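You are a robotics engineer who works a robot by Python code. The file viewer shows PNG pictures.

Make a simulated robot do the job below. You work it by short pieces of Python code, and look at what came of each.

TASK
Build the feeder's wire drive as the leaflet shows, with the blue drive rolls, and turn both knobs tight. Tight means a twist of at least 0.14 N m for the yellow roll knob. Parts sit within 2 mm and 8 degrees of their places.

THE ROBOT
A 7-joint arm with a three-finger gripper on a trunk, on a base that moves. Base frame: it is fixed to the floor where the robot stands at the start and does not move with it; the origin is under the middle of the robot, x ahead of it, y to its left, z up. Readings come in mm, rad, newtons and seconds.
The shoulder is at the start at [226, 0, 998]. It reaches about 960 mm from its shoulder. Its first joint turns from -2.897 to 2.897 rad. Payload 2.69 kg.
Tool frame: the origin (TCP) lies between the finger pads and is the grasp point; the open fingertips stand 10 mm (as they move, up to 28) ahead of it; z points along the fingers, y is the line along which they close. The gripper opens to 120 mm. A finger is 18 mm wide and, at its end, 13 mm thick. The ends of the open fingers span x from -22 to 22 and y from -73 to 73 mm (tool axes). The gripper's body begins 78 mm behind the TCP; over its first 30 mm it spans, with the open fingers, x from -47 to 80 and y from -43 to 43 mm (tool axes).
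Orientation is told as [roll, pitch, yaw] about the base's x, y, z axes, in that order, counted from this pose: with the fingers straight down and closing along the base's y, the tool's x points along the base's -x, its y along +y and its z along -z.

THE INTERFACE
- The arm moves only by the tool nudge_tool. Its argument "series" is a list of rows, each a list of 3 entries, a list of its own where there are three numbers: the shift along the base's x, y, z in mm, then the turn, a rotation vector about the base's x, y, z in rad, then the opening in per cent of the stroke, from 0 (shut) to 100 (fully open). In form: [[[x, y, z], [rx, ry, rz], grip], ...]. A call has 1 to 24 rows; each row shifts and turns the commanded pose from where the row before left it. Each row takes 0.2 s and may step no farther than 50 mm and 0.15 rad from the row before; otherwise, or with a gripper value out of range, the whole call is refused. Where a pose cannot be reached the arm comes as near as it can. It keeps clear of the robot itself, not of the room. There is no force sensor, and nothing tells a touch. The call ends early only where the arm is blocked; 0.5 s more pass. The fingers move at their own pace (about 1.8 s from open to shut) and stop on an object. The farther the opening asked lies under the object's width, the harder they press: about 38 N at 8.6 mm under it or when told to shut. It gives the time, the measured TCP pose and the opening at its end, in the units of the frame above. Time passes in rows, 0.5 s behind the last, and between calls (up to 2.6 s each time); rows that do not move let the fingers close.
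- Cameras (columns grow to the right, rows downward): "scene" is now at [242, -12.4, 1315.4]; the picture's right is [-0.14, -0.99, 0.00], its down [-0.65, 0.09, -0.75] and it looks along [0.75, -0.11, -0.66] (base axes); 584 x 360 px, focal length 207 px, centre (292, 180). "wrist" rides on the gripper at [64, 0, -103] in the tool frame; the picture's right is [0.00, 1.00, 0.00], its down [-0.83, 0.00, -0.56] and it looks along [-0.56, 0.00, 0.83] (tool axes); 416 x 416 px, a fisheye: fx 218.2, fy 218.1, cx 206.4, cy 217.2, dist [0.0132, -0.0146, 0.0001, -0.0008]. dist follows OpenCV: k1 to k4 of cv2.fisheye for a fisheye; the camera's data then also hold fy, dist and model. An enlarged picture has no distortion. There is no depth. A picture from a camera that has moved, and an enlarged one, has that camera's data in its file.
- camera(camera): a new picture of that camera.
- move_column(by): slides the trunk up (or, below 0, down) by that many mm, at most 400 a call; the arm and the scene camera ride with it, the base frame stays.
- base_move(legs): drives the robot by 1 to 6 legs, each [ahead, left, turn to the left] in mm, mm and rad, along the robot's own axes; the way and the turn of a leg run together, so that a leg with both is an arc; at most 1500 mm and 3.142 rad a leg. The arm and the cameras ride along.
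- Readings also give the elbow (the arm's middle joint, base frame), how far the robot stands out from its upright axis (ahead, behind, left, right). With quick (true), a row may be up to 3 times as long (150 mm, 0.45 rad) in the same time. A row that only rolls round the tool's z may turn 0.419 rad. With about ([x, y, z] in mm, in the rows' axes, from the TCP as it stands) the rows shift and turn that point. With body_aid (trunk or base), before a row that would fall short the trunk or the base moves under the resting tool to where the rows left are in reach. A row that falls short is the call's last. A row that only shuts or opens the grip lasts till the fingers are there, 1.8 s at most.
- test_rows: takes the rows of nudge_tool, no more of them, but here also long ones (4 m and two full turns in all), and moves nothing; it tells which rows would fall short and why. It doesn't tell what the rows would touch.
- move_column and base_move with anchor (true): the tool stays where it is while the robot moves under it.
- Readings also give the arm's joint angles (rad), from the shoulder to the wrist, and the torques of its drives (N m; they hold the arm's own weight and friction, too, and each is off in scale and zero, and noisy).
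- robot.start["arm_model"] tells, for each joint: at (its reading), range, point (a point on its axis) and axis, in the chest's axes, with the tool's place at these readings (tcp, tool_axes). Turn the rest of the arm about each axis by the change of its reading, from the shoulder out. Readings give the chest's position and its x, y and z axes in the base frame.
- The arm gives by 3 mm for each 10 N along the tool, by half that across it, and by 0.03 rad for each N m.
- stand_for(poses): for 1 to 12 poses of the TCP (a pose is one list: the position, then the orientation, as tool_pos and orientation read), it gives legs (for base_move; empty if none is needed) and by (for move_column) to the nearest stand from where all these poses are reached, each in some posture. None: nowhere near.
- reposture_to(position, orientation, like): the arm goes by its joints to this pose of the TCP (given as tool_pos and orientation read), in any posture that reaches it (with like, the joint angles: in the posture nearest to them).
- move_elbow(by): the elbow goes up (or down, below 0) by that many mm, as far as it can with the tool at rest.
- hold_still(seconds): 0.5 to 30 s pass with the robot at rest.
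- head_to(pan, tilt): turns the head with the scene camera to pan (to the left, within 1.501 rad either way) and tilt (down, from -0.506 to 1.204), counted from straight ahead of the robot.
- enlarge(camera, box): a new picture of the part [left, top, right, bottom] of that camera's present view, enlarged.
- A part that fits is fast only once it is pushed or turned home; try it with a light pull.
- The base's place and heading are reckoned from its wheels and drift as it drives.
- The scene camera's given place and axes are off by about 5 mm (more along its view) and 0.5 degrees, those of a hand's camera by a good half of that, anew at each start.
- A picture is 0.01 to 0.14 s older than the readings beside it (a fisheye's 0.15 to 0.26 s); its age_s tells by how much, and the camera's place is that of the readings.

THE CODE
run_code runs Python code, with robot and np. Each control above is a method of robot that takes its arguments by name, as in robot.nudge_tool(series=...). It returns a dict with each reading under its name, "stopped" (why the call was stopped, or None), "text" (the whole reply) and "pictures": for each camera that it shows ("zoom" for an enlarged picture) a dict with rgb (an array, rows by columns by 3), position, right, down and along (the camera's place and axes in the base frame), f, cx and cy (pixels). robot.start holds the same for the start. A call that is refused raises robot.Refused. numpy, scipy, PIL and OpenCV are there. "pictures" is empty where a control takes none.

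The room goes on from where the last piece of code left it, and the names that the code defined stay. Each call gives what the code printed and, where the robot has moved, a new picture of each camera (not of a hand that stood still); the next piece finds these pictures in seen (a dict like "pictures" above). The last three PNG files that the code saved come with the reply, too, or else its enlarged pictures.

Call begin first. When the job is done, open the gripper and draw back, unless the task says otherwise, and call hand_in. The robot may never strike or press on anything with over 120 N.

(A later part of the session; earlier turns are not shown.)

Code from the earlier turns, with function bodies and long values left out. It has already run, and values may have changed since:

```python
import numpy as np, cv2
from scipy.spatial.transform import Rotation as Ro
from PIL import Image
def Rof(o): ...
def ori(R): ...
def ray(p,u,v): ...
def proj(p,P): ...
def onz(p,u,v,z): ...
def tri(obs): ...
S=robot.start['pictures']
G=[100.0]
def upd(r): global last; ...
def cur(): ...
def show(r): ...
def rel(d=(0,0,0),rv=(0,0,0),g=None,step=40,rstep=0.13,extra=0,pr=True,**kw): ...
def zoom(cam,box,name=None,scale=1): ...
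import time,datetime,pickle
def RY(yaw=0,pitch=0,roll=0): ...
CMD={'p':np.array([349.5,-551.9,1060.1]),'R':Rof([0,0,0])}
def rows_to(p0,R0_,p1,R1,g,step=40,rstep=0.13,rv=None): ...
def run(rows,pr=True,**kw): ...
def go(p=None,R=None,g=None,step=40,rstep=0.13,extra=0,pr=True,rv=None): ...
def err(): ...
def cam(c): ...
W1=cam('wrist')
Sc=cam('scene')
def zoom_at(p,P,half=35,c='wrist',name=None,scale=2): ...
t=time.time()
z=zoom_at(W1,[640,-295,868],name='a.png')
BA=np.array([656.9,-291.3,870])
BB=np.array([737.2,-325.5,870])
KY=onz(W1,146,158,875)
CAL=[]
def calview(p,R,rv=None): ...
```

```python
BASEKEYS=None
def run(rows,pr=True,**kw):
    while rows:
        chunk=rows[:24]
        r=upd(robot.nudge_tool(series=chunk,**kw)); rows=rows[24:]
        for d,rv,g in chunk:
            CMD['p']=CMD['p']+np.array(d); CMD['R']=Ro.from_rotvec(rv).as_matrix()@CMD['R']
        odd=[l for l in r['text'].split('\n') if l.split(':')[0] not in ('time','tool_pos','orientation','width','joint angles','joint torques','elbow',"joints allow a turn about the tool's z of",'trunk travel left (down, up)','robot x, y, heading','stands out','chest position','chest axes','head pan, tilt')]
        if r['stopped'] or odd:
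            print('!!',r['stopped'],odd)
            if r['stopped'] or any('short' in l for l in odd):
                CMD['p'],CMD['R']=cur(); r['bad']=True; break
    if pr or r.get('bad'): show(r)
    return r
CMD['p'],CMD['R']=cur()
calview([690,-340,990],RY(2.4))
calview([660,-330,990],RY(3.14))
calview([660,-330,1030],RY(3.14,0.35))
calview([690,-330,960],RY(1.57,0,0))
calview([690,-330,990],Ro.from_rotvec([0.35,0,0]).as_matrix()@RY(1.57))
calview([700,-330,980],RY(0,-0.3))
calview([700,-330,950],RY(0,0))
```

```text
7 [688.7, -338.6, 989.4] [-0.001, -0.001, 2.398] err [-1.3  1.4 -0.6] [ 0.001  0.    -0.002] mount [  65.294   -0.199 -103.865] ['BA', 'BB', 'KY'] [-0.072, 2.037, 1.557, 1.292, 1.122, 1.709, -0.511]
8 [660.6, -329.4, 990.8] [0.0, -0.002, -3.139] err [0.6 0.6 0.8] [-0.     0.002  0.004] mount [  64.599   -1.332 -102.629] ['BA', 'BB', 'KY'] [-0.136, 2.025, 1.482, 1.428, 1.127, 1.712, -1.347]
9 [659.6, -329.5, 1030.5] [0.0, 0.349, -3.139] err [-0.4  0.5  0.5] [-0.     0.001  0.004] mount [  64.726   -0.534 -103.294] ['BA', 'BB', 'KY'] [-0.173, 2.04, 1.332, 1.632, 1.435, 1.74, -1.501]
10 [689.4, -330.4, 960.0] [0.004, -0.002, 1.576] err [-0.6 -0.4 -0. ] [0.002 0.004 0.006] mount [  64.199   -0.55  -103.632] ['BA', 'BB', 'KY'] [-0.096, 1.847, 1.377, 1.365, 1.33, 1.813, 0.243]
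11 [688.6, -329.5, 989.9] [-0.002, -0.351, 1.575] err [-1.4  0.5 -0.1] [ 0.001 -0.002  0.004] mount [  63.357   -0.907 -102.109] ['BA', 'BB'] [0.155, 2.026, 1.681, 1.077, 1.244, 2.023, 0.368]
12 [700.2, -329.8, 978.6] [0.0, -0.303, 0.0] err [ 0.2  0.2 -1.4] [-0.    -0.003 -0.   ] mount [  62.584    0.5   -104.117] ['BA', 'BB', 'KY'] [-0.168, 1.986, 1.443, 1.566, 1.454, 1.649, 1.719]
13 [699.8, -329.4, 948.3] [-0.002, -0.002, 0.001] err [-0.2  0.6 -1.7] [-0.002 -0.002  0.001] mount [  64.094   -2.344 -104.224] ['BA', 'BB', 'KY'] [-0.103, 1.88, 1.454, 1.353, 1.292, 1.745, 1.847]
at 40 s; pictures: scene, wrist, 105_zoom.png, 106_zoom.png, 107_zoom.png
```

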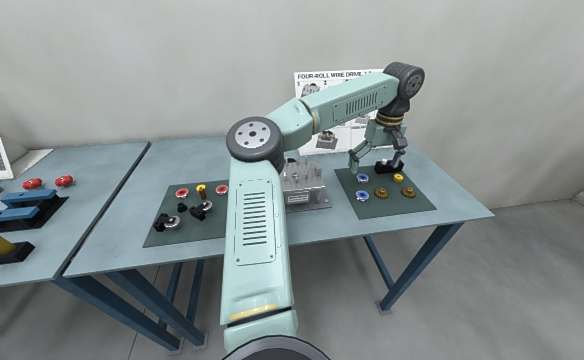

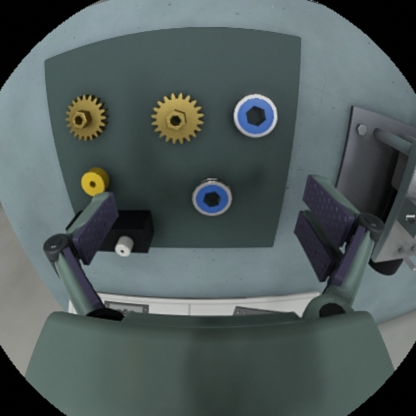

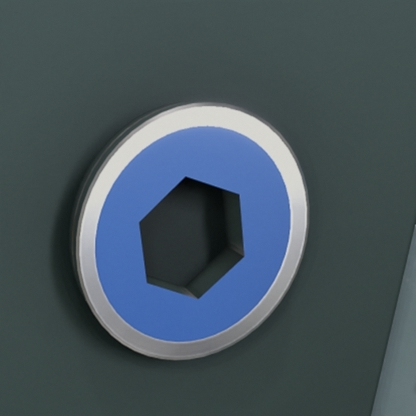

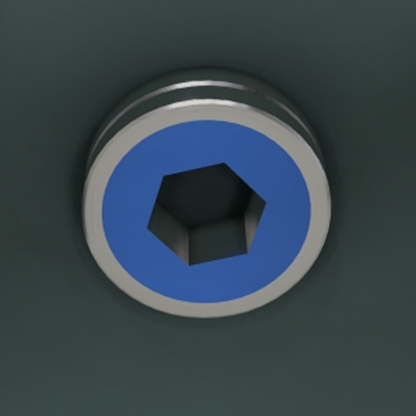

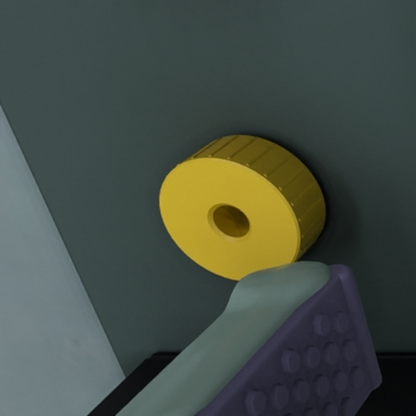

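```python
from scipy.optimize import least_squares
from scipy import ndimage as ndi
def blue_pts(z):
    im=z['rgb'].astype(float)
    b=(im[...,2]-im[...,0])/(im.sum(2)+30)
    b=cv2.GaussianBlur(b,(0,0),0.7)
    m=b>0.12
    lab,n=ndi.label(m)
    if n==0: return None
    sz=ndi.sum(m,lab,range(1,n+1)); cs=ndi.center_of_mass(m,lab,range(1,n+1))
    k=np.argmax([s/(1+np.hypot(c[0]-208,c[1]-208)/100) for s,c in zip(sz,cs)])
    mm=lab==k+1
    thr=0.5*np.median(b[mm])
    mm=ndi.binary_dilation(mm,iterations=2)
    big=cv2.resize(np.where(mm,b,0),None,fx=4,fy=4,interpolation=cv2.INTER_LINEAR)>thr
    cs,h=cv2.findContours(big.astype(np.uint8),cv2.RETR_CCOMP,cv2.CHAIN_APPROX_NONE)
    cs=sorted(cs,key=lambda c:-cv2.contourArea(c))
    f=lambda c:(c[:,0,:]+0.5)/4   # pixel-corner coordinates
    return f(cs[0]),(f(cs[1]) if len(cs)>1 else None)
def camR(p):
    M=np.stack([p['right'],p['down'],p['along']],1); U,_,Vt=np.linalg.svd(M); return U@Vt
a_=np.arctan2(0.5556,0.8315)
Mc=np.array([[0,1,0],[-np.cos(a_),0,-np.sin(a_)],[-np.sin(a_),0,np.cos(a_)]]).T
Mp=np.array([64.,0,-103.5])
OBS=[]
for i,d in enumerate(CAL):
    for n in ('BA','BB'):
        if n in d['z']:
            z=d['z'][n]; o=blue_pts(z)
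            if o is None: continue
            c=o[0]; e=cv2.fitEllipse(c.astype(np.float32))
            c=c[::max(1,len(c)//60)]
            rc=np.c_[(c[:,0]-z['cx'])/z['f'],(c[:,1]-z['cy'])/z['f'],np.ones(len(c))]
            OBS.append((i,n,rc))
def fitres(x,mode,per=False):
    out=[]
    for i,n,rc in OBS:
        d=CAL[i]
        if mode==0: Rc=camR(d['w']);pc=d['w']['position']
        else:
            Rt=Rof(d['r']['orientation']);Rc=Rt@Mc;pc=np.array(d['r']['tool_pos'])+Rt@Mp
        pc=pc+Rc@x[:3];Rc=Rc@Ro.from_rotvec(x[3:6]).as_matrix()
        D=rc@Rc.T;P=pc+D*((x[10]-pc[2])/D[:,2])[:,None]
        c=x[6:8] if n=='BA' else x[8:10]
        rr=np.hypot(*(P[:,:2]-c).T)-x[11]
        out.append(rr)
        if per:
            s=least_squares(lambda y:np.hypot(*(P[:,:2]-y[:2]).T)-y[2],[*c,x[11]])
            print(i,n,s.x[:2]-c,round(s.x[2],2),round(np.std(s.fun),3))
    return np.concatenate(out)
for mode in (0,1):
    s=least_squares(fitres,[0,0,0,0,0,0,*BA[:2],*BB[:2],870,14],args=(mode,),loss='soft_l1',f_scale=0.5)
    print(mode,s.x,np.std(s.fun)); fitres(s.x,mode,True)
    if mode==0: X0=s.x
    else: X1=s.x
```

```text
0 [   0.509   -0.168   -7.738    0.001   -0.007   -0.013  652.922 -291.715
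  733.134 -325.793  876.743   15.551] 0.5264267876799184
0 BA [ 0.329 -0.191] 15.55 0.02
0 BB [ 0.371 -0.295] 15.58 0.03
1 BA [-0.089 -0.063] 15.49 0.027
1 BB [-0.066  0.003] 15.52 0.047
2 BA [0.106 0.36 ] 15.37 0.05
2 BB [-0.095  0.358] 15.53 0.015
3 BA [1.52  0.949] 15.69 0.017
3 BB [1.569 0.739] 15.59 0.031
4 BA [-0.248 -0.838] 15.54 0.023
4 BB [-0.122 -0.691] 15.61 0.037
5 BA [-0.377 -0.462] 15.56 0.029
5 BB [-0.251 -0.412] 15.63 0.025
6 BA [-0.809  0.048] 15.51 0.037
6 BB [-0.664 -0.147] 15.51 0.019
7 BA [0.177 0.53 ] 15.5 0.036
7 BB [0.485 0.469] 15.55 0.026
8 BA [-0.09   0.422] 15.51 0.047
8 BB [-0.01   0.803] 15.55 0.021
9 BA [-0.572  0.279] 15.6 0.034
9 BB [-0.253  0.304] 15.67 0.025
10 BA [ 0.263 -0.245] 15.5 0.049
10 BB [-0.1    0.042] 15.56 0.038
11 BA [0.36  0.215] 15.52 0.029
11 BB [ 0.159 -0.048] 15.53 0.044
12 BA [-0.101 -0.837] 15.51 0.022
12 BB [-0.197 -0.957] 15.59 0.035
1 [  -2.608   -2.001   -6.084   -0.002    0.002    0.002  652.707 -291.394
  732.268 -326.507  875.101   15.524] 0.4180859174147247
0 BA [ 0.031 -1.024] 15.51 0.022
0 BB [-0.189 -0.877] 15.5 0.018
1 BA [-0.324 -0.083] 15.52 0.022
1 BB [-0.31  0.07] 15.52 0.024
2 BA [0.127 0.064] 15.39 0.057
2 BB [ 0.037 -0.064] 15.53 0.02
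3 BA [0.278 0.047] 15.63 0.018
3 BB [0.634 0.036] 15.61 0.021
4 BA [0.241 0.499] 15.62 0.037
4 BB [0.275 0.524] 15.55 0.025
5 BA [-0.337 -0.16 ] 15.56 0.033
5 BB [-0.359 -0.341] 15.48 0.028
6 BA [-0.256  0.799] 15.45 0.033
6 BB [-0.178  0.751] 15.39 0.027
7 BA [ 0.307 -0.132] 15.48 0.037
7 BB [0.837 0.005] 15.56 0.026
8 BA [0.124 0.026] 15.47 0.04
8 BB [0.068 0.165] 15.5 0.017
9 BA [-0.136 -0.024] 15.62 0.028
9 BB [ 0.154 -0.212] 15.52 0.025
10 BA [-0.499  0.247] 15.65 0.036
10 BB [-0.231 -0.057] 15.51 0.032
11 BA [ 0.033 -1.031] 15.47 0.026
11 BB [-0.565 -0.774] 15.42 0.029
12 BA [0.346 0.339] 15.47 0.022
12 BB [-0.02   0.557] 15.5 0.02
at 40 s; pictures: none, as the robot has not moved
```

```python
Ms=[];Ps=[]
for d in CAL:
    Rt=Rof(d['r']['orientation']); Ms.append(Rt.T@camR(d['w'])); Ps.append(Rt.T@(d['w']['position']-np.array(d['r']['tool_pos'])))
Mm=Ro.from_matrix(Ms).mean().as_matrix(); print(Mm, np.mean(Ps,0),np.std(Ps,0))
print(np.round([Ro.from_matrix(Mm.T@m).as_rotvec() for m in Ms],4)*1000)
Mc=Mm; Mp=np.mean(Ps,0)
def fused(r,w,a=0.5):
    Rt=Rof(r['orientation']);pt=np.array(r['tool_pos'])
    R2=camR(w)@Mc.T; p2=w['position']-R2@Mp
    R=Ro.from_matrix([Rt,R2]).mean(weights=[1-a,a]).as_matrix()
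    return (1-a)*pt+a*p2,R
def fitres(x,a,per=False,fs=False):
    out=[]
    for i,n,rc in OBS:
        d=CAL[i]
        pt,Rt=fused(d['r'],d['w'],a)
        Rc=Rt@Mc;pc=pt+Rt@Mp
        pc=pc+Rc@x[:3];Rc=Rc@Ro.from_rotvec(x[3:6]).as_matrix()
        if fs: rc=rc*[x[12],x[12],1]
        D=rc@Rc.T;P=pc+D*((x[10]-pc[2])/D[:,2])[:,None]
        c=x[6:8] if n=='BA' else x[8:10]
        rr=np.hypot(*(P[:,:2]-c).T)-x[11]
        s_=np.c_[np.ones(len(P)),(P[:,:2]-c)/np.hypot(*(P[:,:2]-c).T)[:,None]]
        co=np.linalg.lstsq(s_,rr,rcond=None)[0]
        out.append(np.r_[co[0]/0.05,co[1:]/0.45,(rr-s_@co)/0.03/np.sqrt(len(P))*2])
        if per: print(i,n,co)
    return np.concatenate(out)
for a in (0,0.3,0.5,0.7,1):
    s=least_squares(fitres,[0,0,0,0,0,0,*BA[:2],*BB[:2],870,15.5],args=(a,))
    J=s.jac; sd=np.sqrt(np.diag(np.linalg.inv(J.T@J)))
    print(a,s.cost,s.x[:3],s.x[3:6]*1000,s.x[6:]); 
print(sd)
s=least_squares(fitres,[0,0,0,0,0,0,*BA[:2],*BB[:2],870,15.5,1],args=(0.4,False,True)); print(s.cost,s.x)
```

```text
[[ 0.004 -0.831 -0.556]
 [ 1.     0.003  0.003]
 [-0.001 -0.556  0.831]] [  63.921   -0.466 -103.617] [0.755 0.908 0.605]
[[-1.4  0.8  0.4]
 [ 0.3  0.5 -0.4]
 [-0.9  1.5  1.1]
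 [ 0.2 -0.1  0.1]
 [ 2.4 -2.3  0.2]
 [-0.6 -1.6 -0.4]
 [-0.4  0.5  0.5]
 [-0.   1.7  1.7]
 [ 2.5 -0.4 -1.4]
 [-1.7 -2.8  0.5]
 [-0.1 -0.1 -1.6]
 [-0.1  2.2 -1.4]
 [-0.2  0.2  0.8]]
0 77.24636353487702 [-0.627 -1.746 -5.553] [ 0.561 -5.154  0.502] [ 652.691 -291.576  732.073 -326.352  875.305   15.462]
0.3 62.26096271566908 [-0.859 -1.346 -5.855] [ 0.689 -3.957 -1.482] [ 652.868 -291.741  732.321 -326.28   875.957   15.452]
0.5 60.44370088421128 [-0.985 -1.107 -6.071] [ 0.719 -3.328 -2.77 ] [ 652.994 -291.82   732.51  -326.222  876.331   15.448]
0.7 64.83437539434205 [-1.059 -0.877 -6.307] [ 0.724 -2.924 -4.008] [ 653.125 -291.878  732.71  -326.168  876.666   15.447]
1 84.1648833178968 [-1.045 -0.537 -6.693] [ 0.72  -2.846 -5.721] [ 653.328 -291.935  733.025 -326.111  877.111   15.448]
[0.326 0.397 0.647 0.001 0.002 0.002 0.186 0.228 0.22  0.17  0.575 0.056]
60.363270445860095 [  -0.903   -1.227   -5.758    0.001   -0.004   -0.002  652.928 -291.767
  732.428 -326.251  876.145   15.454    1.001]
at 40 s; pictures: none, as the robot has not moved
```

```python
s=least_squares(fitres,[0,0,0,0,0,0,*BA[:2],*BB[:2],870,15.5],args=(0.45,)); XC=s.x
TCp=Mp+Mc@XC[:3]; TCR=Mc@Ro.from_rotvec(XC[3:6]).as_matrix()   # camera in the tool frame
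print(TCp,TCR)
BA=np.r_[XC[6:8],XC[10]];BB=np.r_[XC[8:10],XC[10]]
def setpose(p,pc,Rc):
    q=dict(p); q['position']=np.array(pc); q['right'],q['down'],q['along']=Rc[:,0].copy(),Rc[:,1].copy(),Rc[:,2].copy(); return q
class View:
    def __init__(s,r=None,w=None):
        if r is None:
            r=upd(robot.hold_still(seconds=0.5)); w=cam('wrist')
        s.r={k:v for k,v in r.items() if k!='pictures'}; s.raw=w
        s.pt,s.Rt=fused(r,w,0.45); s.zs=[]
        s.set(s.pt,s.Rt)
    def set(s,pt,Rt):
        s.pt,s.Rt=pt,Rt
        s.pc=pt+Rt@TCp; s.Rc=Rt@TCR
        s.w=setpose(s.raw,s.pc,s.Rc); s.zs=[setpose(z,s.pc,s.Rc) for z in s.zs]
    def zoom(s,P,half=32,name=None,scale=2):
        z=setpose(zoom_at(s.w,P,half,name=name,scale=scale),s.pc,s.Rc); s.zs.append(z); return z
    def T(s,P): return s.pt+s.Rt@np.array(P,float)
    def inv(s,P): return s.Rt.T@(np.array(P,float)-s.pt)
def projN(p,P):
    q=np.asarray(P,float)-p['position']; x,y,z=q@p['right'],q@p['down'],q@p['along']
    if p.get('model')=='fisheye':
        r=np.hypot(x,y)+1e-9; t=np.arctan2(r,z); k=p['dist']
        td=t*(1+k[0]*t**2+k[1]*t**4+k[2]*t**6+k[3]*t**8)
        return np.stack([p['cx']+p['f']*td*x/r,p['cy']+p['fy']*td*y/r],-1)
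    return np.stack([p['cx']+p['f']*x/z,p['cy']+p['f']*y/z],-1)
def samp(p,P):
    uv=(projN(p,P)-0.5).astype(np.float32)
    return cv2.remap(p['rgb'],uv[...,0],uv[...,1],cv2.INTER_CUBIC), (uv[...,0]>0)&(uv[...,1]>0)&(uv[...,0]<p['rgb'].shape[1]-1)&(uv[...,1]<p['rgb'].shape[0]-1)
def ortho(ps,C,half=30,n=800,grid=10,gamma=1.0,name=None,ex=(0,-1,0),ey=(-1,0,0)):
    # top view on the plane through C; right=-y, down=-x
    if isinstance(ps,dict): ps=[ps]
    C=np.array(C,float);ex=np.array(ex,float);ey=np.array(ey,float)
    t=(np.arange(n)+0.5)/n*2*half-half
    P=C+t[None,:,None]*ex+t[:,None,None]*ey
    im=np.zeros((n,n,3),np.uint8)
    for p in ps:
        a,m=samp(p,P); im[m]=a[m]
    if gamma!=1: im=(255*(im/255.)**gamma).astype(np.uint8)
    if grid:
        for e,ax in ((ex,0),(ey,1)):
            c0=C@e
            for k in np.arange(np.ceil((c0-half)/grid),np.floor((c0+half)/grid)+1)*grid:
                u=int(round((k-c0+half)/(2*half)*n)); lab='%g'%(k*np.sign(e[np.argmax(abs(e))]))
                if ax==0: cv2.line(im,(u,0),(u,8),(255,255,0),1); cv2.putText(im,lab,(u-14,20),0,0.4,(255,255,0),1)
                else: cv2.line(im,(0,u),(8,u),(255,255,0),1); cv2.putText(im,lab,(10,u+4),0,0.4,(255,255,0),1)
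    if name: Image.fromarray(im).save(name)
    return im
go([700,-330,1060],RY(0),pr=False)
go([740,-100,1060],RY(0),extra=2)
V1=View()
HC=np.array([690,-85,940.])
z=V1.zoom(HC,75,'a.png')
```

```text
[  68.231   -1.444 -107.967] [[ 0.004 -0.831 -0.556]
 [ 1.     0.005 -0.001]
 [ 0.003 -0.556  0.831]]
t 42.6 pos [739.9, -99.1, 1058.9] ori [-0.002, -0.002, 0.001] w 120.0 stop None
  q [-0.567, 1.965, 1.229, 1.374, 1.222, 1.957, 2.196] tq [-1.24, 17.75, -8.81, -1.95, -0.03, 0.03, -0.13] elbow [521.4, 148.0, 1147.0]
at 43 s; pictures: scene, wrist, a.png
```

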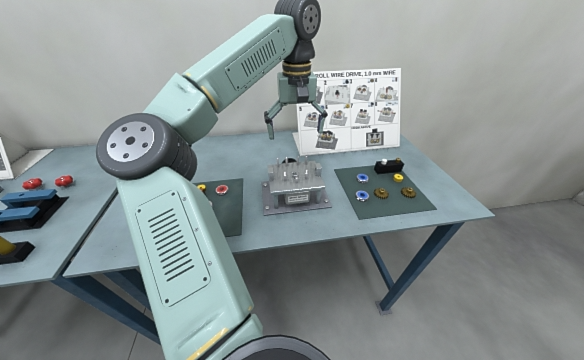

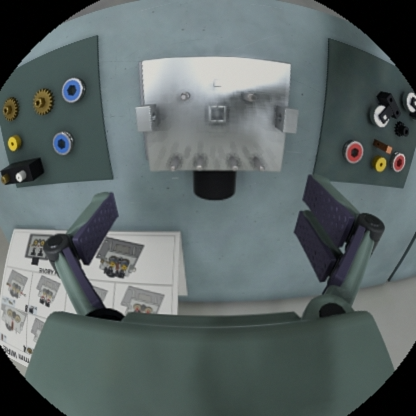

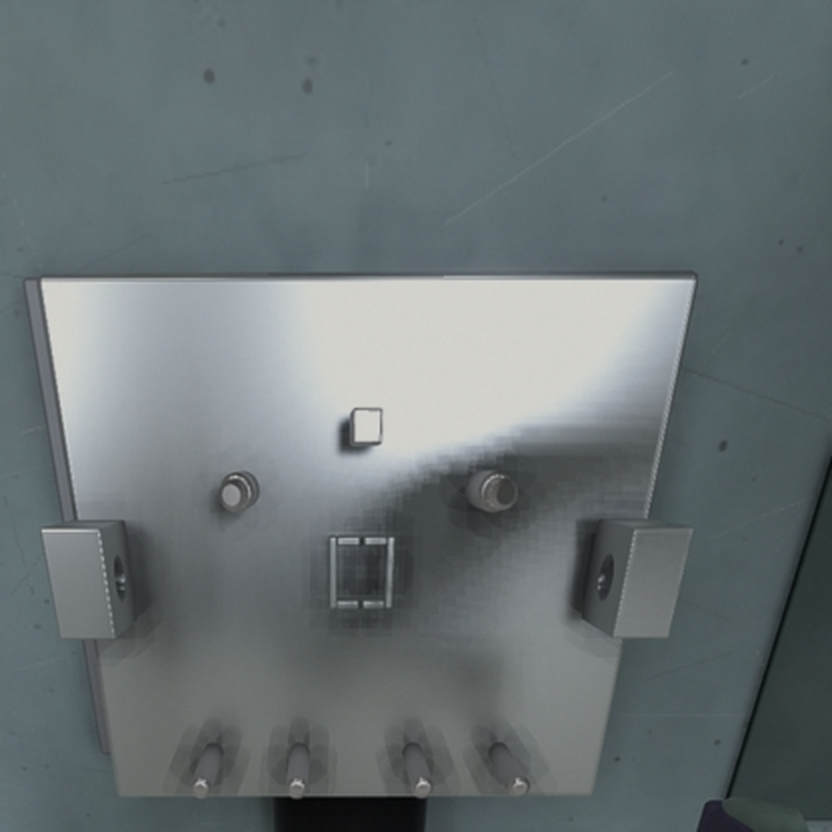

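```python
go([650,-90,1050],RY(0),extra=2,pr=False)
V2=View(); z=V2.zoom([700,-88,950],62,'a.png')
go([700,-170,1050],RY(0),extra=2,pr=False)
V3=View(); z=V3.zoom([700,-88,950],62,'b.png')
```

```text
at 47 s; pictures: scene, wrist, a.png, b.png
```

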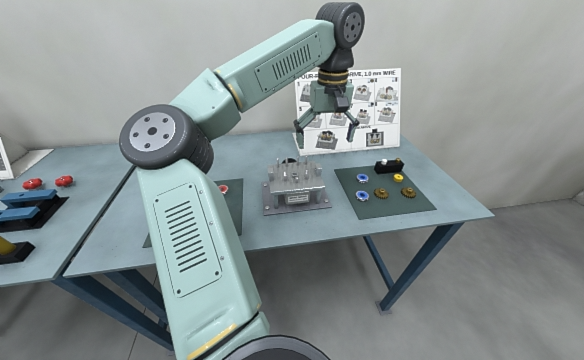

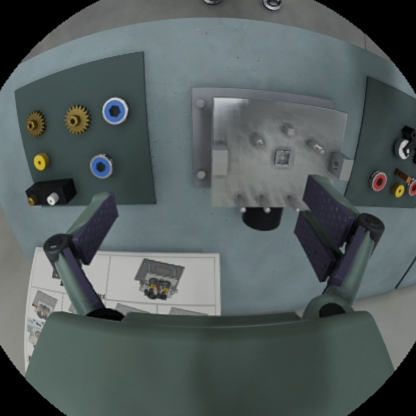

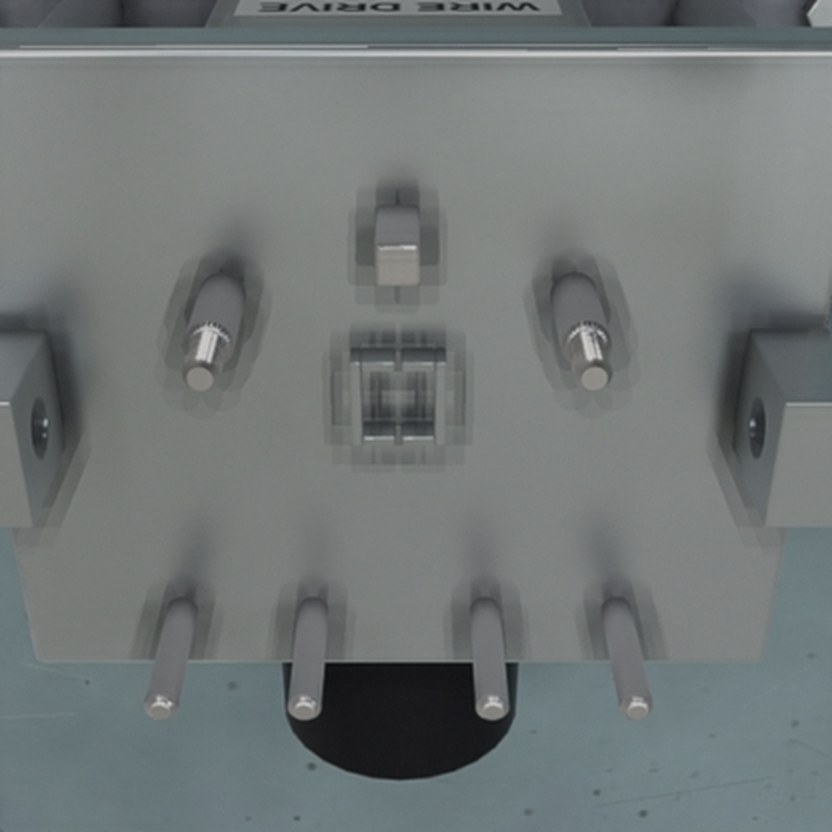

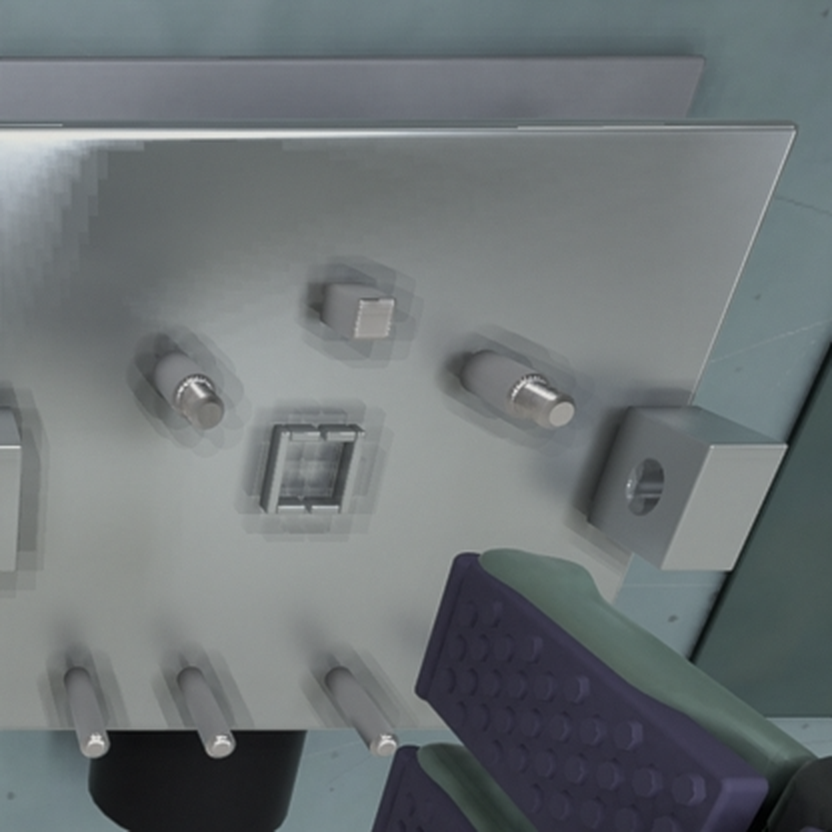

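```python
z1,z2,z3=V1.zs[0],V2.zs[0],V3.zs[0]
F={'studR':[(231,495),(199,377),(208,413)],
'studL':[(501,494),(595,377),(562,412)],
'shaft':[(368,425),(398,266),(374,318)],
'p1':[(201,789),(160,709),None],
'p2':[(297,789),(304,709),(95,746)],
'p3':[(423,788),(493,709),(220,746)],
'p4':[(520,787),(637,709),(385,746)],
'holeL':[(605,575),(757,428),(645,487)],
'holeR':[(119,577),(39,428),None],
'bLtopnearin':[(635,529),(786,403),(710,445)],
'bLtopfarin':[(616,637),(766,526),(663,569)],
'bLtopnearout':[(692,528),None,(786,444)],
'bRtopnearin':[(100,530),(10,403),(20,446)],
'plateNL':[(696,275),None,(796,127)],
'plateFL':[(595,795),(762,661),None],
'plateFR':[(118,796),(36,661),None],
'pockNL':[(395,537),(446,350),(364,427)],
'pockFR':[(330,607),(353,443),(268,513)],
}
for n,l in F.items():
    print(n,*tri([(z,u[0]/2,u[1]/2) for z,u in zip((z1,z2,z3),l) if u]))
```

```text
studR [ 679.649 -120.879  971.936] [0.54, 0.64, 0.61]
studL [678.961 -60.986 972.268] [1.21, 0.69, 0.87]
shaft [666.718 -90.739 958.612] [0.43, 0.42, 0.46]
p1 [ 748.696 -133.781  969.15 ] [0.07, 0.07]
p2 [ 768.205 -114.745  937.025] [9.14, 7.93, 10.89]
p3 [771.732 -76.415 930.556] [12.3, 10.07, 16.01]
p4 [765.552 -44.75  940.014] [9.09, 6.96, 10.81]
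holeL [697.074 -29.724 955.327] [0.6, 0.51, 0.62]
holeR [ 698.724 -152.507  953.604] [0.01, 0.01]
bLtopnearin [686.023 -28.905 966.586] [0.51, 0.47, 0.56]
bLtopfarin [709.153 -28.485 967.291] [0.4, 0.59, 0.56]
bLtopnearout [685.556 -16.887 968.862] [0.52, 0.52]
bRtopnearin [ 686.979 -152.087  967.057] [0.41, 0.53, 0.46]
plateNL [638.707 -18.317 941.855] [0.38, 0.38]
plateFL [761.573 -14.706 938.201] [0.35, 0.35]
plateFR [ 763.185 -165.538  938.19 ] [0.08, 0.08]
pockNL [689.592 -81.943 942.781] [0.78, 1.07, 0.98]
pockFR [706.039 -98.573 946.5  ] [0.53, 0.67, 0.65]
at 47 s; pictures: none, as the robot has not moved
```

```python
F['p1'][2]=(95,746);F['p2'][2]=(220,746);F['p3'][2]=(385,746);F['p4'][2]=None
for n in ('p1','p2','p3','p4'):
    print(n,*tri([(z,u[0]/2,u[1]/2) for z,u in zip((z1,z2,z3),F[n]) if u]))
go([700,100,1050],RY(0),pr=False)
go([740,210,1010],RY(0),extra=2)
V4=View(); z=V4.zoom([690,210,875],80,'a.png')
go([650,210,1010],RY(0),extra=2)
V5=View(); z=V5.zoom([690,210,875],80,'b.png')
```

```text
p1 [ 747.413 -133.139  971.275] [0.47, 0.53, 0.47]
p2 [ 747.374 -107.172  970.943] [0.48, 0.47, 0.46]
p3 [746.928 -73.07  970.977] [0.47, 0.43, 0.45]
p4 [747.338 -46.848 969.481] [0.08, 0.08]
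t 49.8 pos [741.0, 212.7, 1009.5] ori [0.0, 0.001, 0.003] w 120.0 stop None
  q [-1.098, 1.89, 1.293, 1.328, 1.311, 1.906, 2.819] tq [-1.11, 19.38, -9.41, -1.61, 0.05, -0.09, -0.1] elbow [412.0, 285.7, 1118.7]
t 51.5 pos [650.6, 210.5, 1010.4] ori [0.002, -0.001, 0.005] w 120.0 stop None
  q [-1.351, 1.873, 1.189, 1.674, 1.213, 1.901, 2.697] tq [-0.19, 15.51, -9.23, -2.93, -0.13, 0.09, -0.04] elbow [330.4, 324.9, 1117.1]
at 52 s; pictures: scene, wrist, a.png, b.png
```

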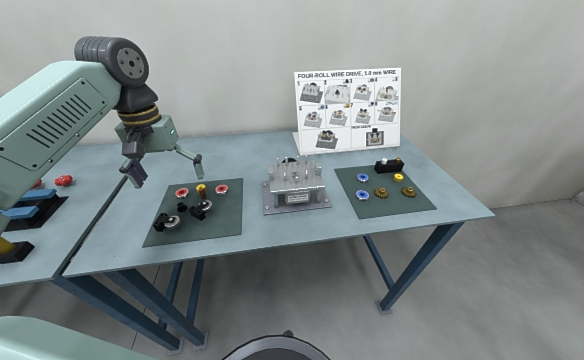

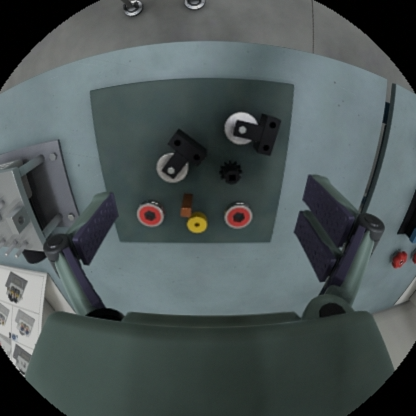

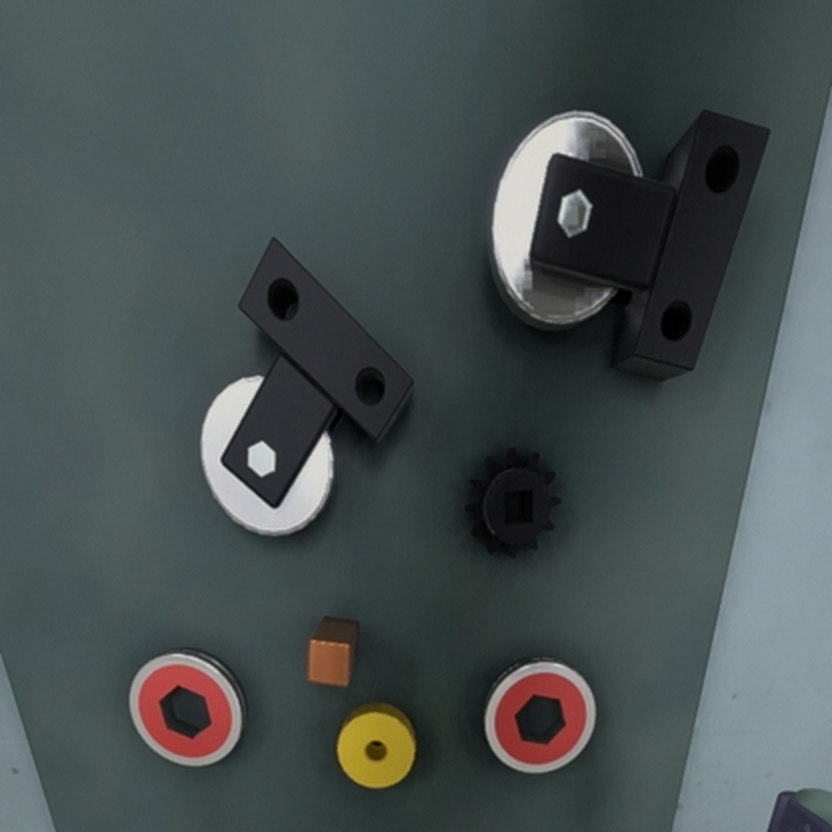

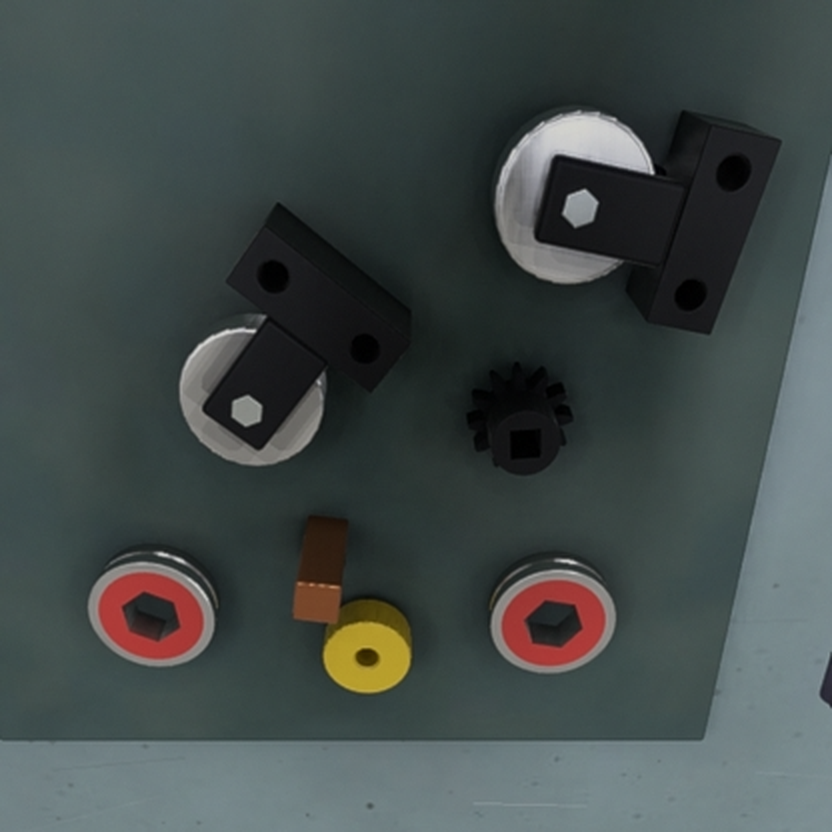

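```python
za,zb=V4.zs[0],V5.zs[0]
F={'pinion':[(519,506),(525,443)],'guide':[(329,663),(317,602)],'guidefoot':[(342,619),(328,517)],'knob':[(375,749),(367,657)],'red1':[(186,712),(150,615)],'red2':[(540,718),(554,623)],
'A1h1':[(283,299),(273,275)],'A1h2':[(370,386),(365,348)],'A1bolt':[(261,459),(247,411)],
'A2h1':[(722,169),(733,172)],'A2h2':[(676,321),(690,295)],'A2bolt':[(575,213),(581,208)],
'A2c1':[(770,129),(780,141)],'A2c2':[(693,369),(710,333)],'A2c3':[(704,111),(712,125)],'A1c':[(239,305),(227,280)],'A1c2':[(377,441),(371,392)]}
PT={}
for n,l in F.items():
    P,e=tri([(z,u[0]/2,u[1]/2) for z,u in zip((za,zb),l) if u]); PT[n]=P; print(n,P,e)
print('matcorner',tri([(V5.w,272,241.5),(Sc,168,185)]))
go([PT['pinion'][0]+50,PT['pinion'][1],950],RY(0),extra=2)
V6=View(); z=V6.zoom(PT['pinion'],30)
ortho(z,PT['pinion'],20,grid=5,gamma=0.5,name='a.png');
z=V6.zoom(PT['guide'],30)
ortho(z,PT['guide'],20,grid=5,gamma=0.8,name='b.png');
```

```text
pinion [681.901 238.359 886.908] [0.21, 0.21]
guide [720.554 185.062 902.093] [0.11, 0.11]
guidefoot [714.878 185.656 865.016] [0.26, 0.26]
knob [752.34  196.796 882.557] [0.05, 0.05]
red1 [742.642 132.439 875.449] [0.35, 0.35]
red2 [742.874 252.169 877.657] [0.05, 0.05]
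A1h1 [639.99  177.742 891.108] [0.09, 0.09]
A1h2 [656.313 198.215 891.698] [0.02, 0.02]
A1bolt [671.758 169.297 892.622] [0.03, 0.03]
A2h1 [617.673 277.21  891.792] [0.09, 0.09]
A2h2 [643.332 272.331 892.113] [0.09, 0.09]
A2bolt [625.006 245.524 892.356] [0.05, 0.05]
A2c1 [611.619 285.942 891.966] [0.2, 0.2]
A2c2 [652.241 278.746 891.133] [0.1, 0.1]
A2c3 [608.84  271.358 891.066] [0.13, 0.13]
A1c [641.169 167.163 891.176] [0.01, 0.01]
A1c2 [667.578 199.54  890.221] [0.14, 0.14]
matcorner (array([800.281, 317.146, 856.183]), [3.64, 3.64])
t 53.4 pos [731.2, 238.8, 949.7] ori [0.0, 0.001, 0.005] w 120.0 stop None
  q [-1.18, 1.801, 1.342, 1.429, 1.368, 1.826, 2.836] tq [-0.53, 19.45, -9.85, -1.53, 0.05, -0.02, -0.11] elbow [391.9, 310.3, 1085.7]
at 54 s; pictures: scene, wrist, a.png, b.png
```

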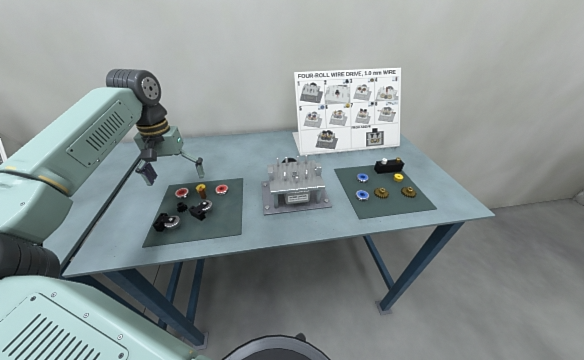

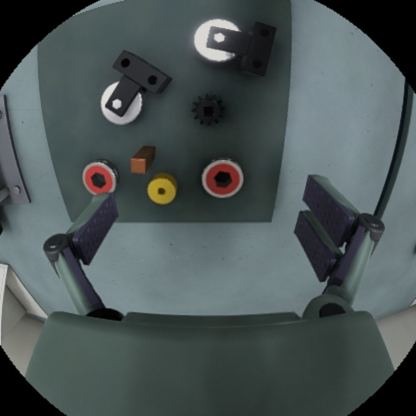

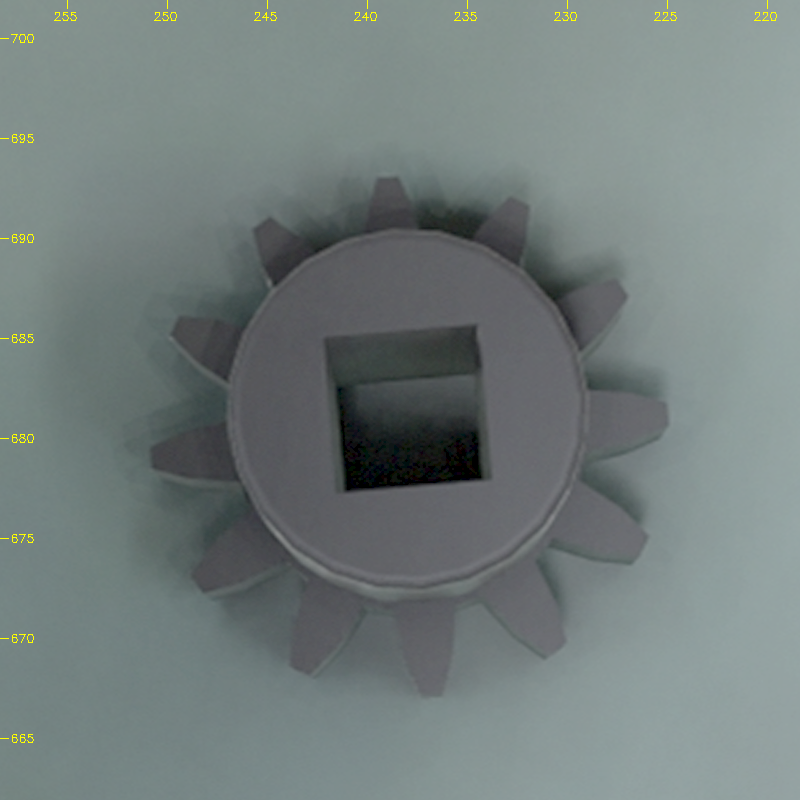

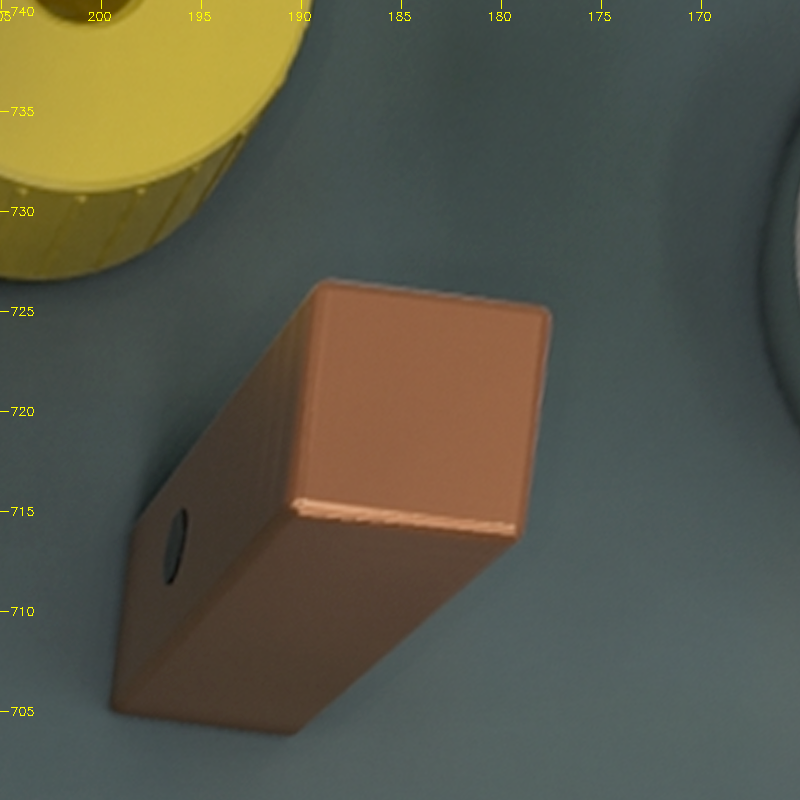

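```python
go([600,150,1020],RY(0),pr=False)
def grip(g,n=1,pr=True):
    G[0]=float(g); r=run([[[0,0,0],[0,0,0],G[0]]]*n,pr=False)
    if pr: print('width',r['width'],'pos',r['tool_pos'],r['orientation'])
    return r
FV={}
for g in (50,33,15):
    grip(g)
    v=View(); z=v.zoom(v.T([0,0,10]),75 if g>20 else 50,name='g%d.png'%g); FV[g]=v
    v.sc=cam('scene'); v.sz=zoom_at(v.sc,v.T([0,0,0]),30,'scene')
    print(v.r['width'])
```

```text
width 59.9 pos [599.4, 153.5, 1020.9] [0.003, 0.0, 0.004]
59.9
width 39.3 pos [599.4, 153.4, 1021.0] [0.003, -0.001, 0.004]
39.3
width 18.1 pos [599.4, 153.4, 1021.0] [0.003, -0.001, 0.004]
18.1
at 60 s; pictures: scene, wrist, g50.png, g33.png, g15.png
```

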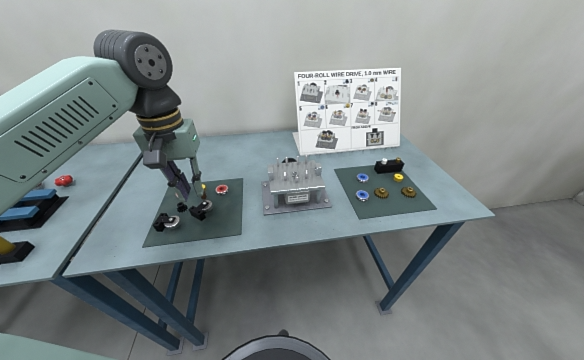

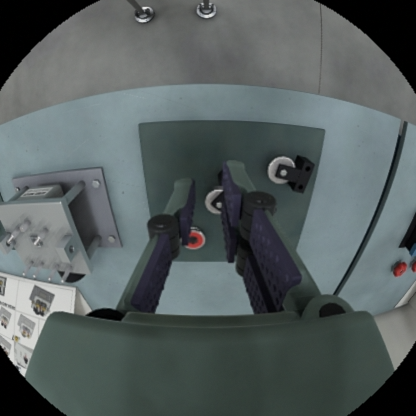

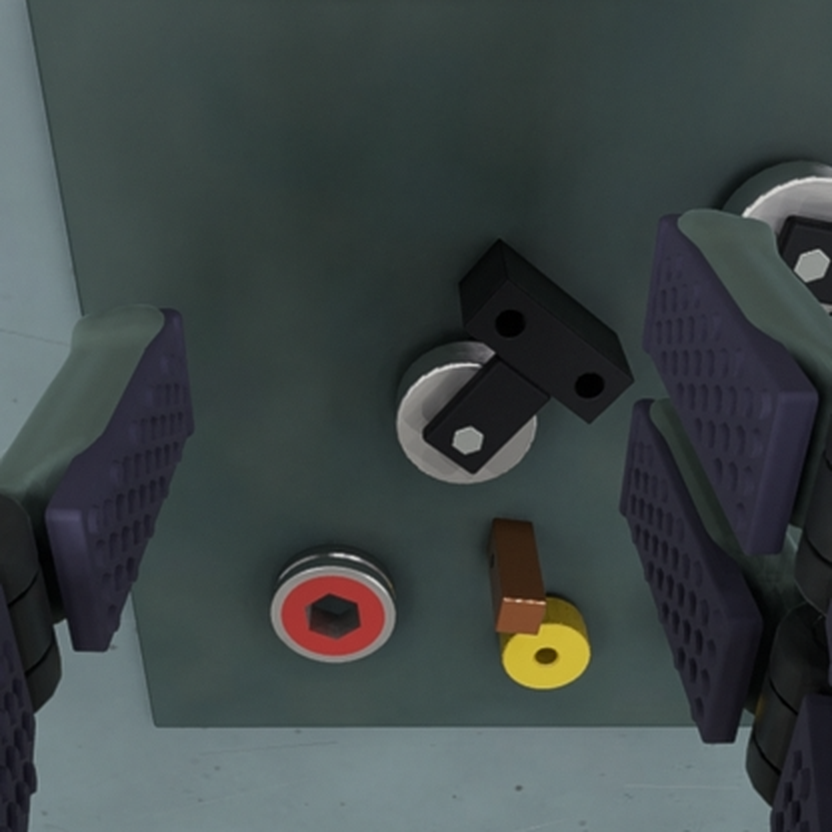

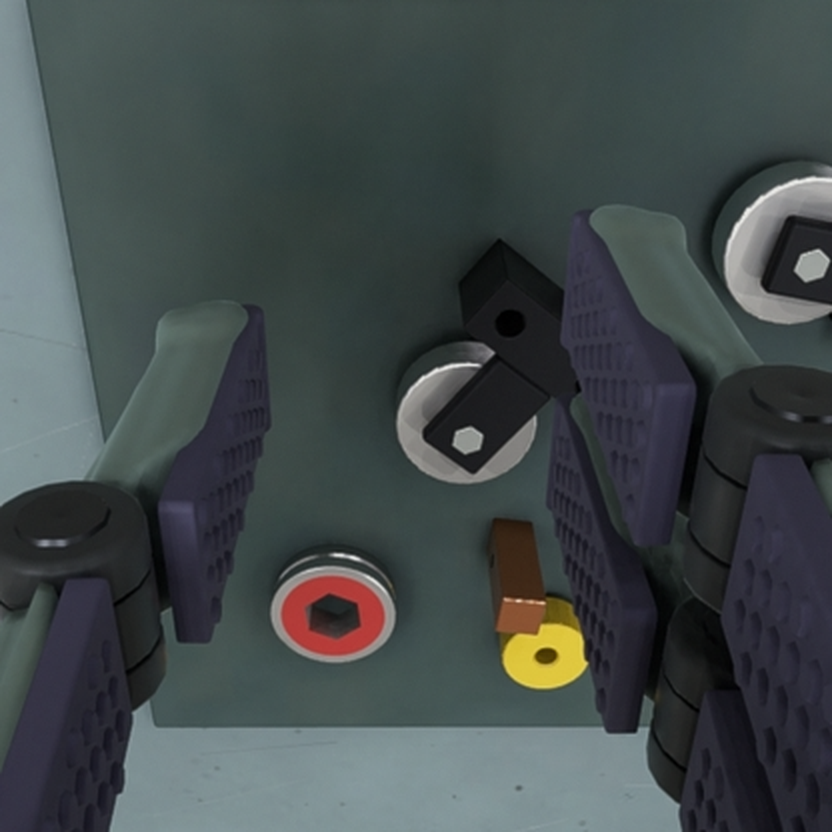

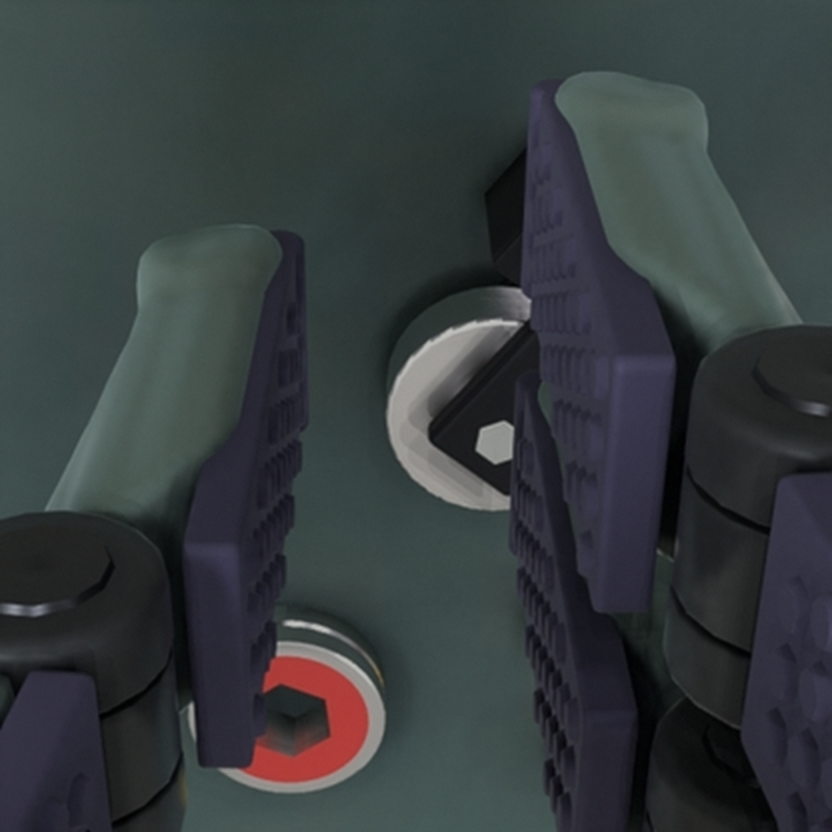

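```python
def rayT(z,u,v):
    d=np.array([(u-z['cx'])/z['f'],(v-z['cy'])/z['f'],1.]); d=TCR@d; return d/np.linalg.norm(d)
def planeT(z,u,v,ax,val):
    d=rayT(z,u,v); return TCp+d*(val-TCp[ax])/d[ax]
pts={50:{'s_near':((180,311),9,-1),'s_far':((194,430),-9,-1),'d1_near':((660,217),22,1),'d1_far':((643,347),4,1),'d2_near':((634,403),-4,1),'d2_far':((619,513),-22,1),'s_top_near':((80,512),9,-1),'s_top_far':((107,649),-9,-1),'d1_top_near':((778,393),22,1),'d1_top_far':((750,553),4,1)},
33:{'s_near':((261,308),9,-1),'s_far':((271,427),-9,-1),'d1_near':((573,213),22,1),'d1_far':((560,343),4,1),'d2_near':((555,399),-4,1),'d2_far':((546,508),-22,1)},
15:{'s_near':((303,234),9,-1),'s_far':((309,425),-9,-1),'d1_near':((533,83),22,1),'d1_far':((522,290),4,1),'d2_near':((517,378),-4,1),'d2_far':((510,552),-22,1)}}
for g in pts:
    z=FV[g].zs[0];w=FV[g].r['width']
    for n,((u,v),x,s) in pts[g].items():
        print(g,n,planeT(z,u/2,v/2,0,x),planeT(z,u/2,v/2,1,s*w/2))
for g in (50,15): Image.fromarray(FV[g].sz['rgb']).resize((1168,720),Image.LANCZOS).save('s%d.png'%g)
```

```text
50 s_near [  9.    -30.478  24.687] [ 10.077 -29.95   22.276]
50 s_far [ -9.    -30.475  24.789] [ -7.604 -29.95   22.389]
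50 d1_near [22.    30.425 24.485] [22.689 29.95  22.511]
50 d1_far [ 4.    30.709 25.061] [ 5.517 29.95  21.919]
50 d2_near [-4.    30.333 24.165] [-3.13  29.95  22.574]
50 d2_far [-22.     30.289  23.797] [-21.037  29.95   22.392]
50 s_top_near [  9.    -32.08  -21.794] [ 13.118 -29.95  -27.785]
50 s_top_far [ -9.    -32.287 -21.001] [ -3.147 -29.95  -27.591]
50 d1_top_near [ 22.     32.065 -21.405] [ 24.918  29.95  -26.868]
50 d1_top_far [  4.     32.934 -21.019] [  9.576  29.95  -28.567]
33 s_near [  9.    -20.013  25.777] [ 10.159 -19.65   23.16 ]
33 s_far [ -9.    -19.802  25.741] [ -8.359 -19.65   24.631]
33 d1_near [22.    19.814 25.785] [22.356 19.65  24.754]
33 d1_far [ 4.    19.763 26.15 ] [ 4.341 19.65  25.437]
33 d2_near [-4.    19.641 25.188] [-4.029 19.65  25.242]
33 d2_far [-22.     19.784  24.992] [-21.431  19.65   24.154]
15 s_near [ 9.    -9.216 25.885] [10.268 -9.05  23.018]
15 s_far [-9.    -9.106 25.316] [-8.431 -9.05  24.334]
15 d1_near [22.     9.282 25.78 ] [23.002  9.05  22.882]
15 d1_far [ 4.     9.233 25.861] [ 5.102  9.05  23.565]
15 d2_near [-4.     9.111 25.015] [-3.58   9.05  24.241]
15 d2_far [-22.      9.225  24.561] [-20.523   9.05   22.392]
at 60 s; pictures: s50.png, s15.png
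```

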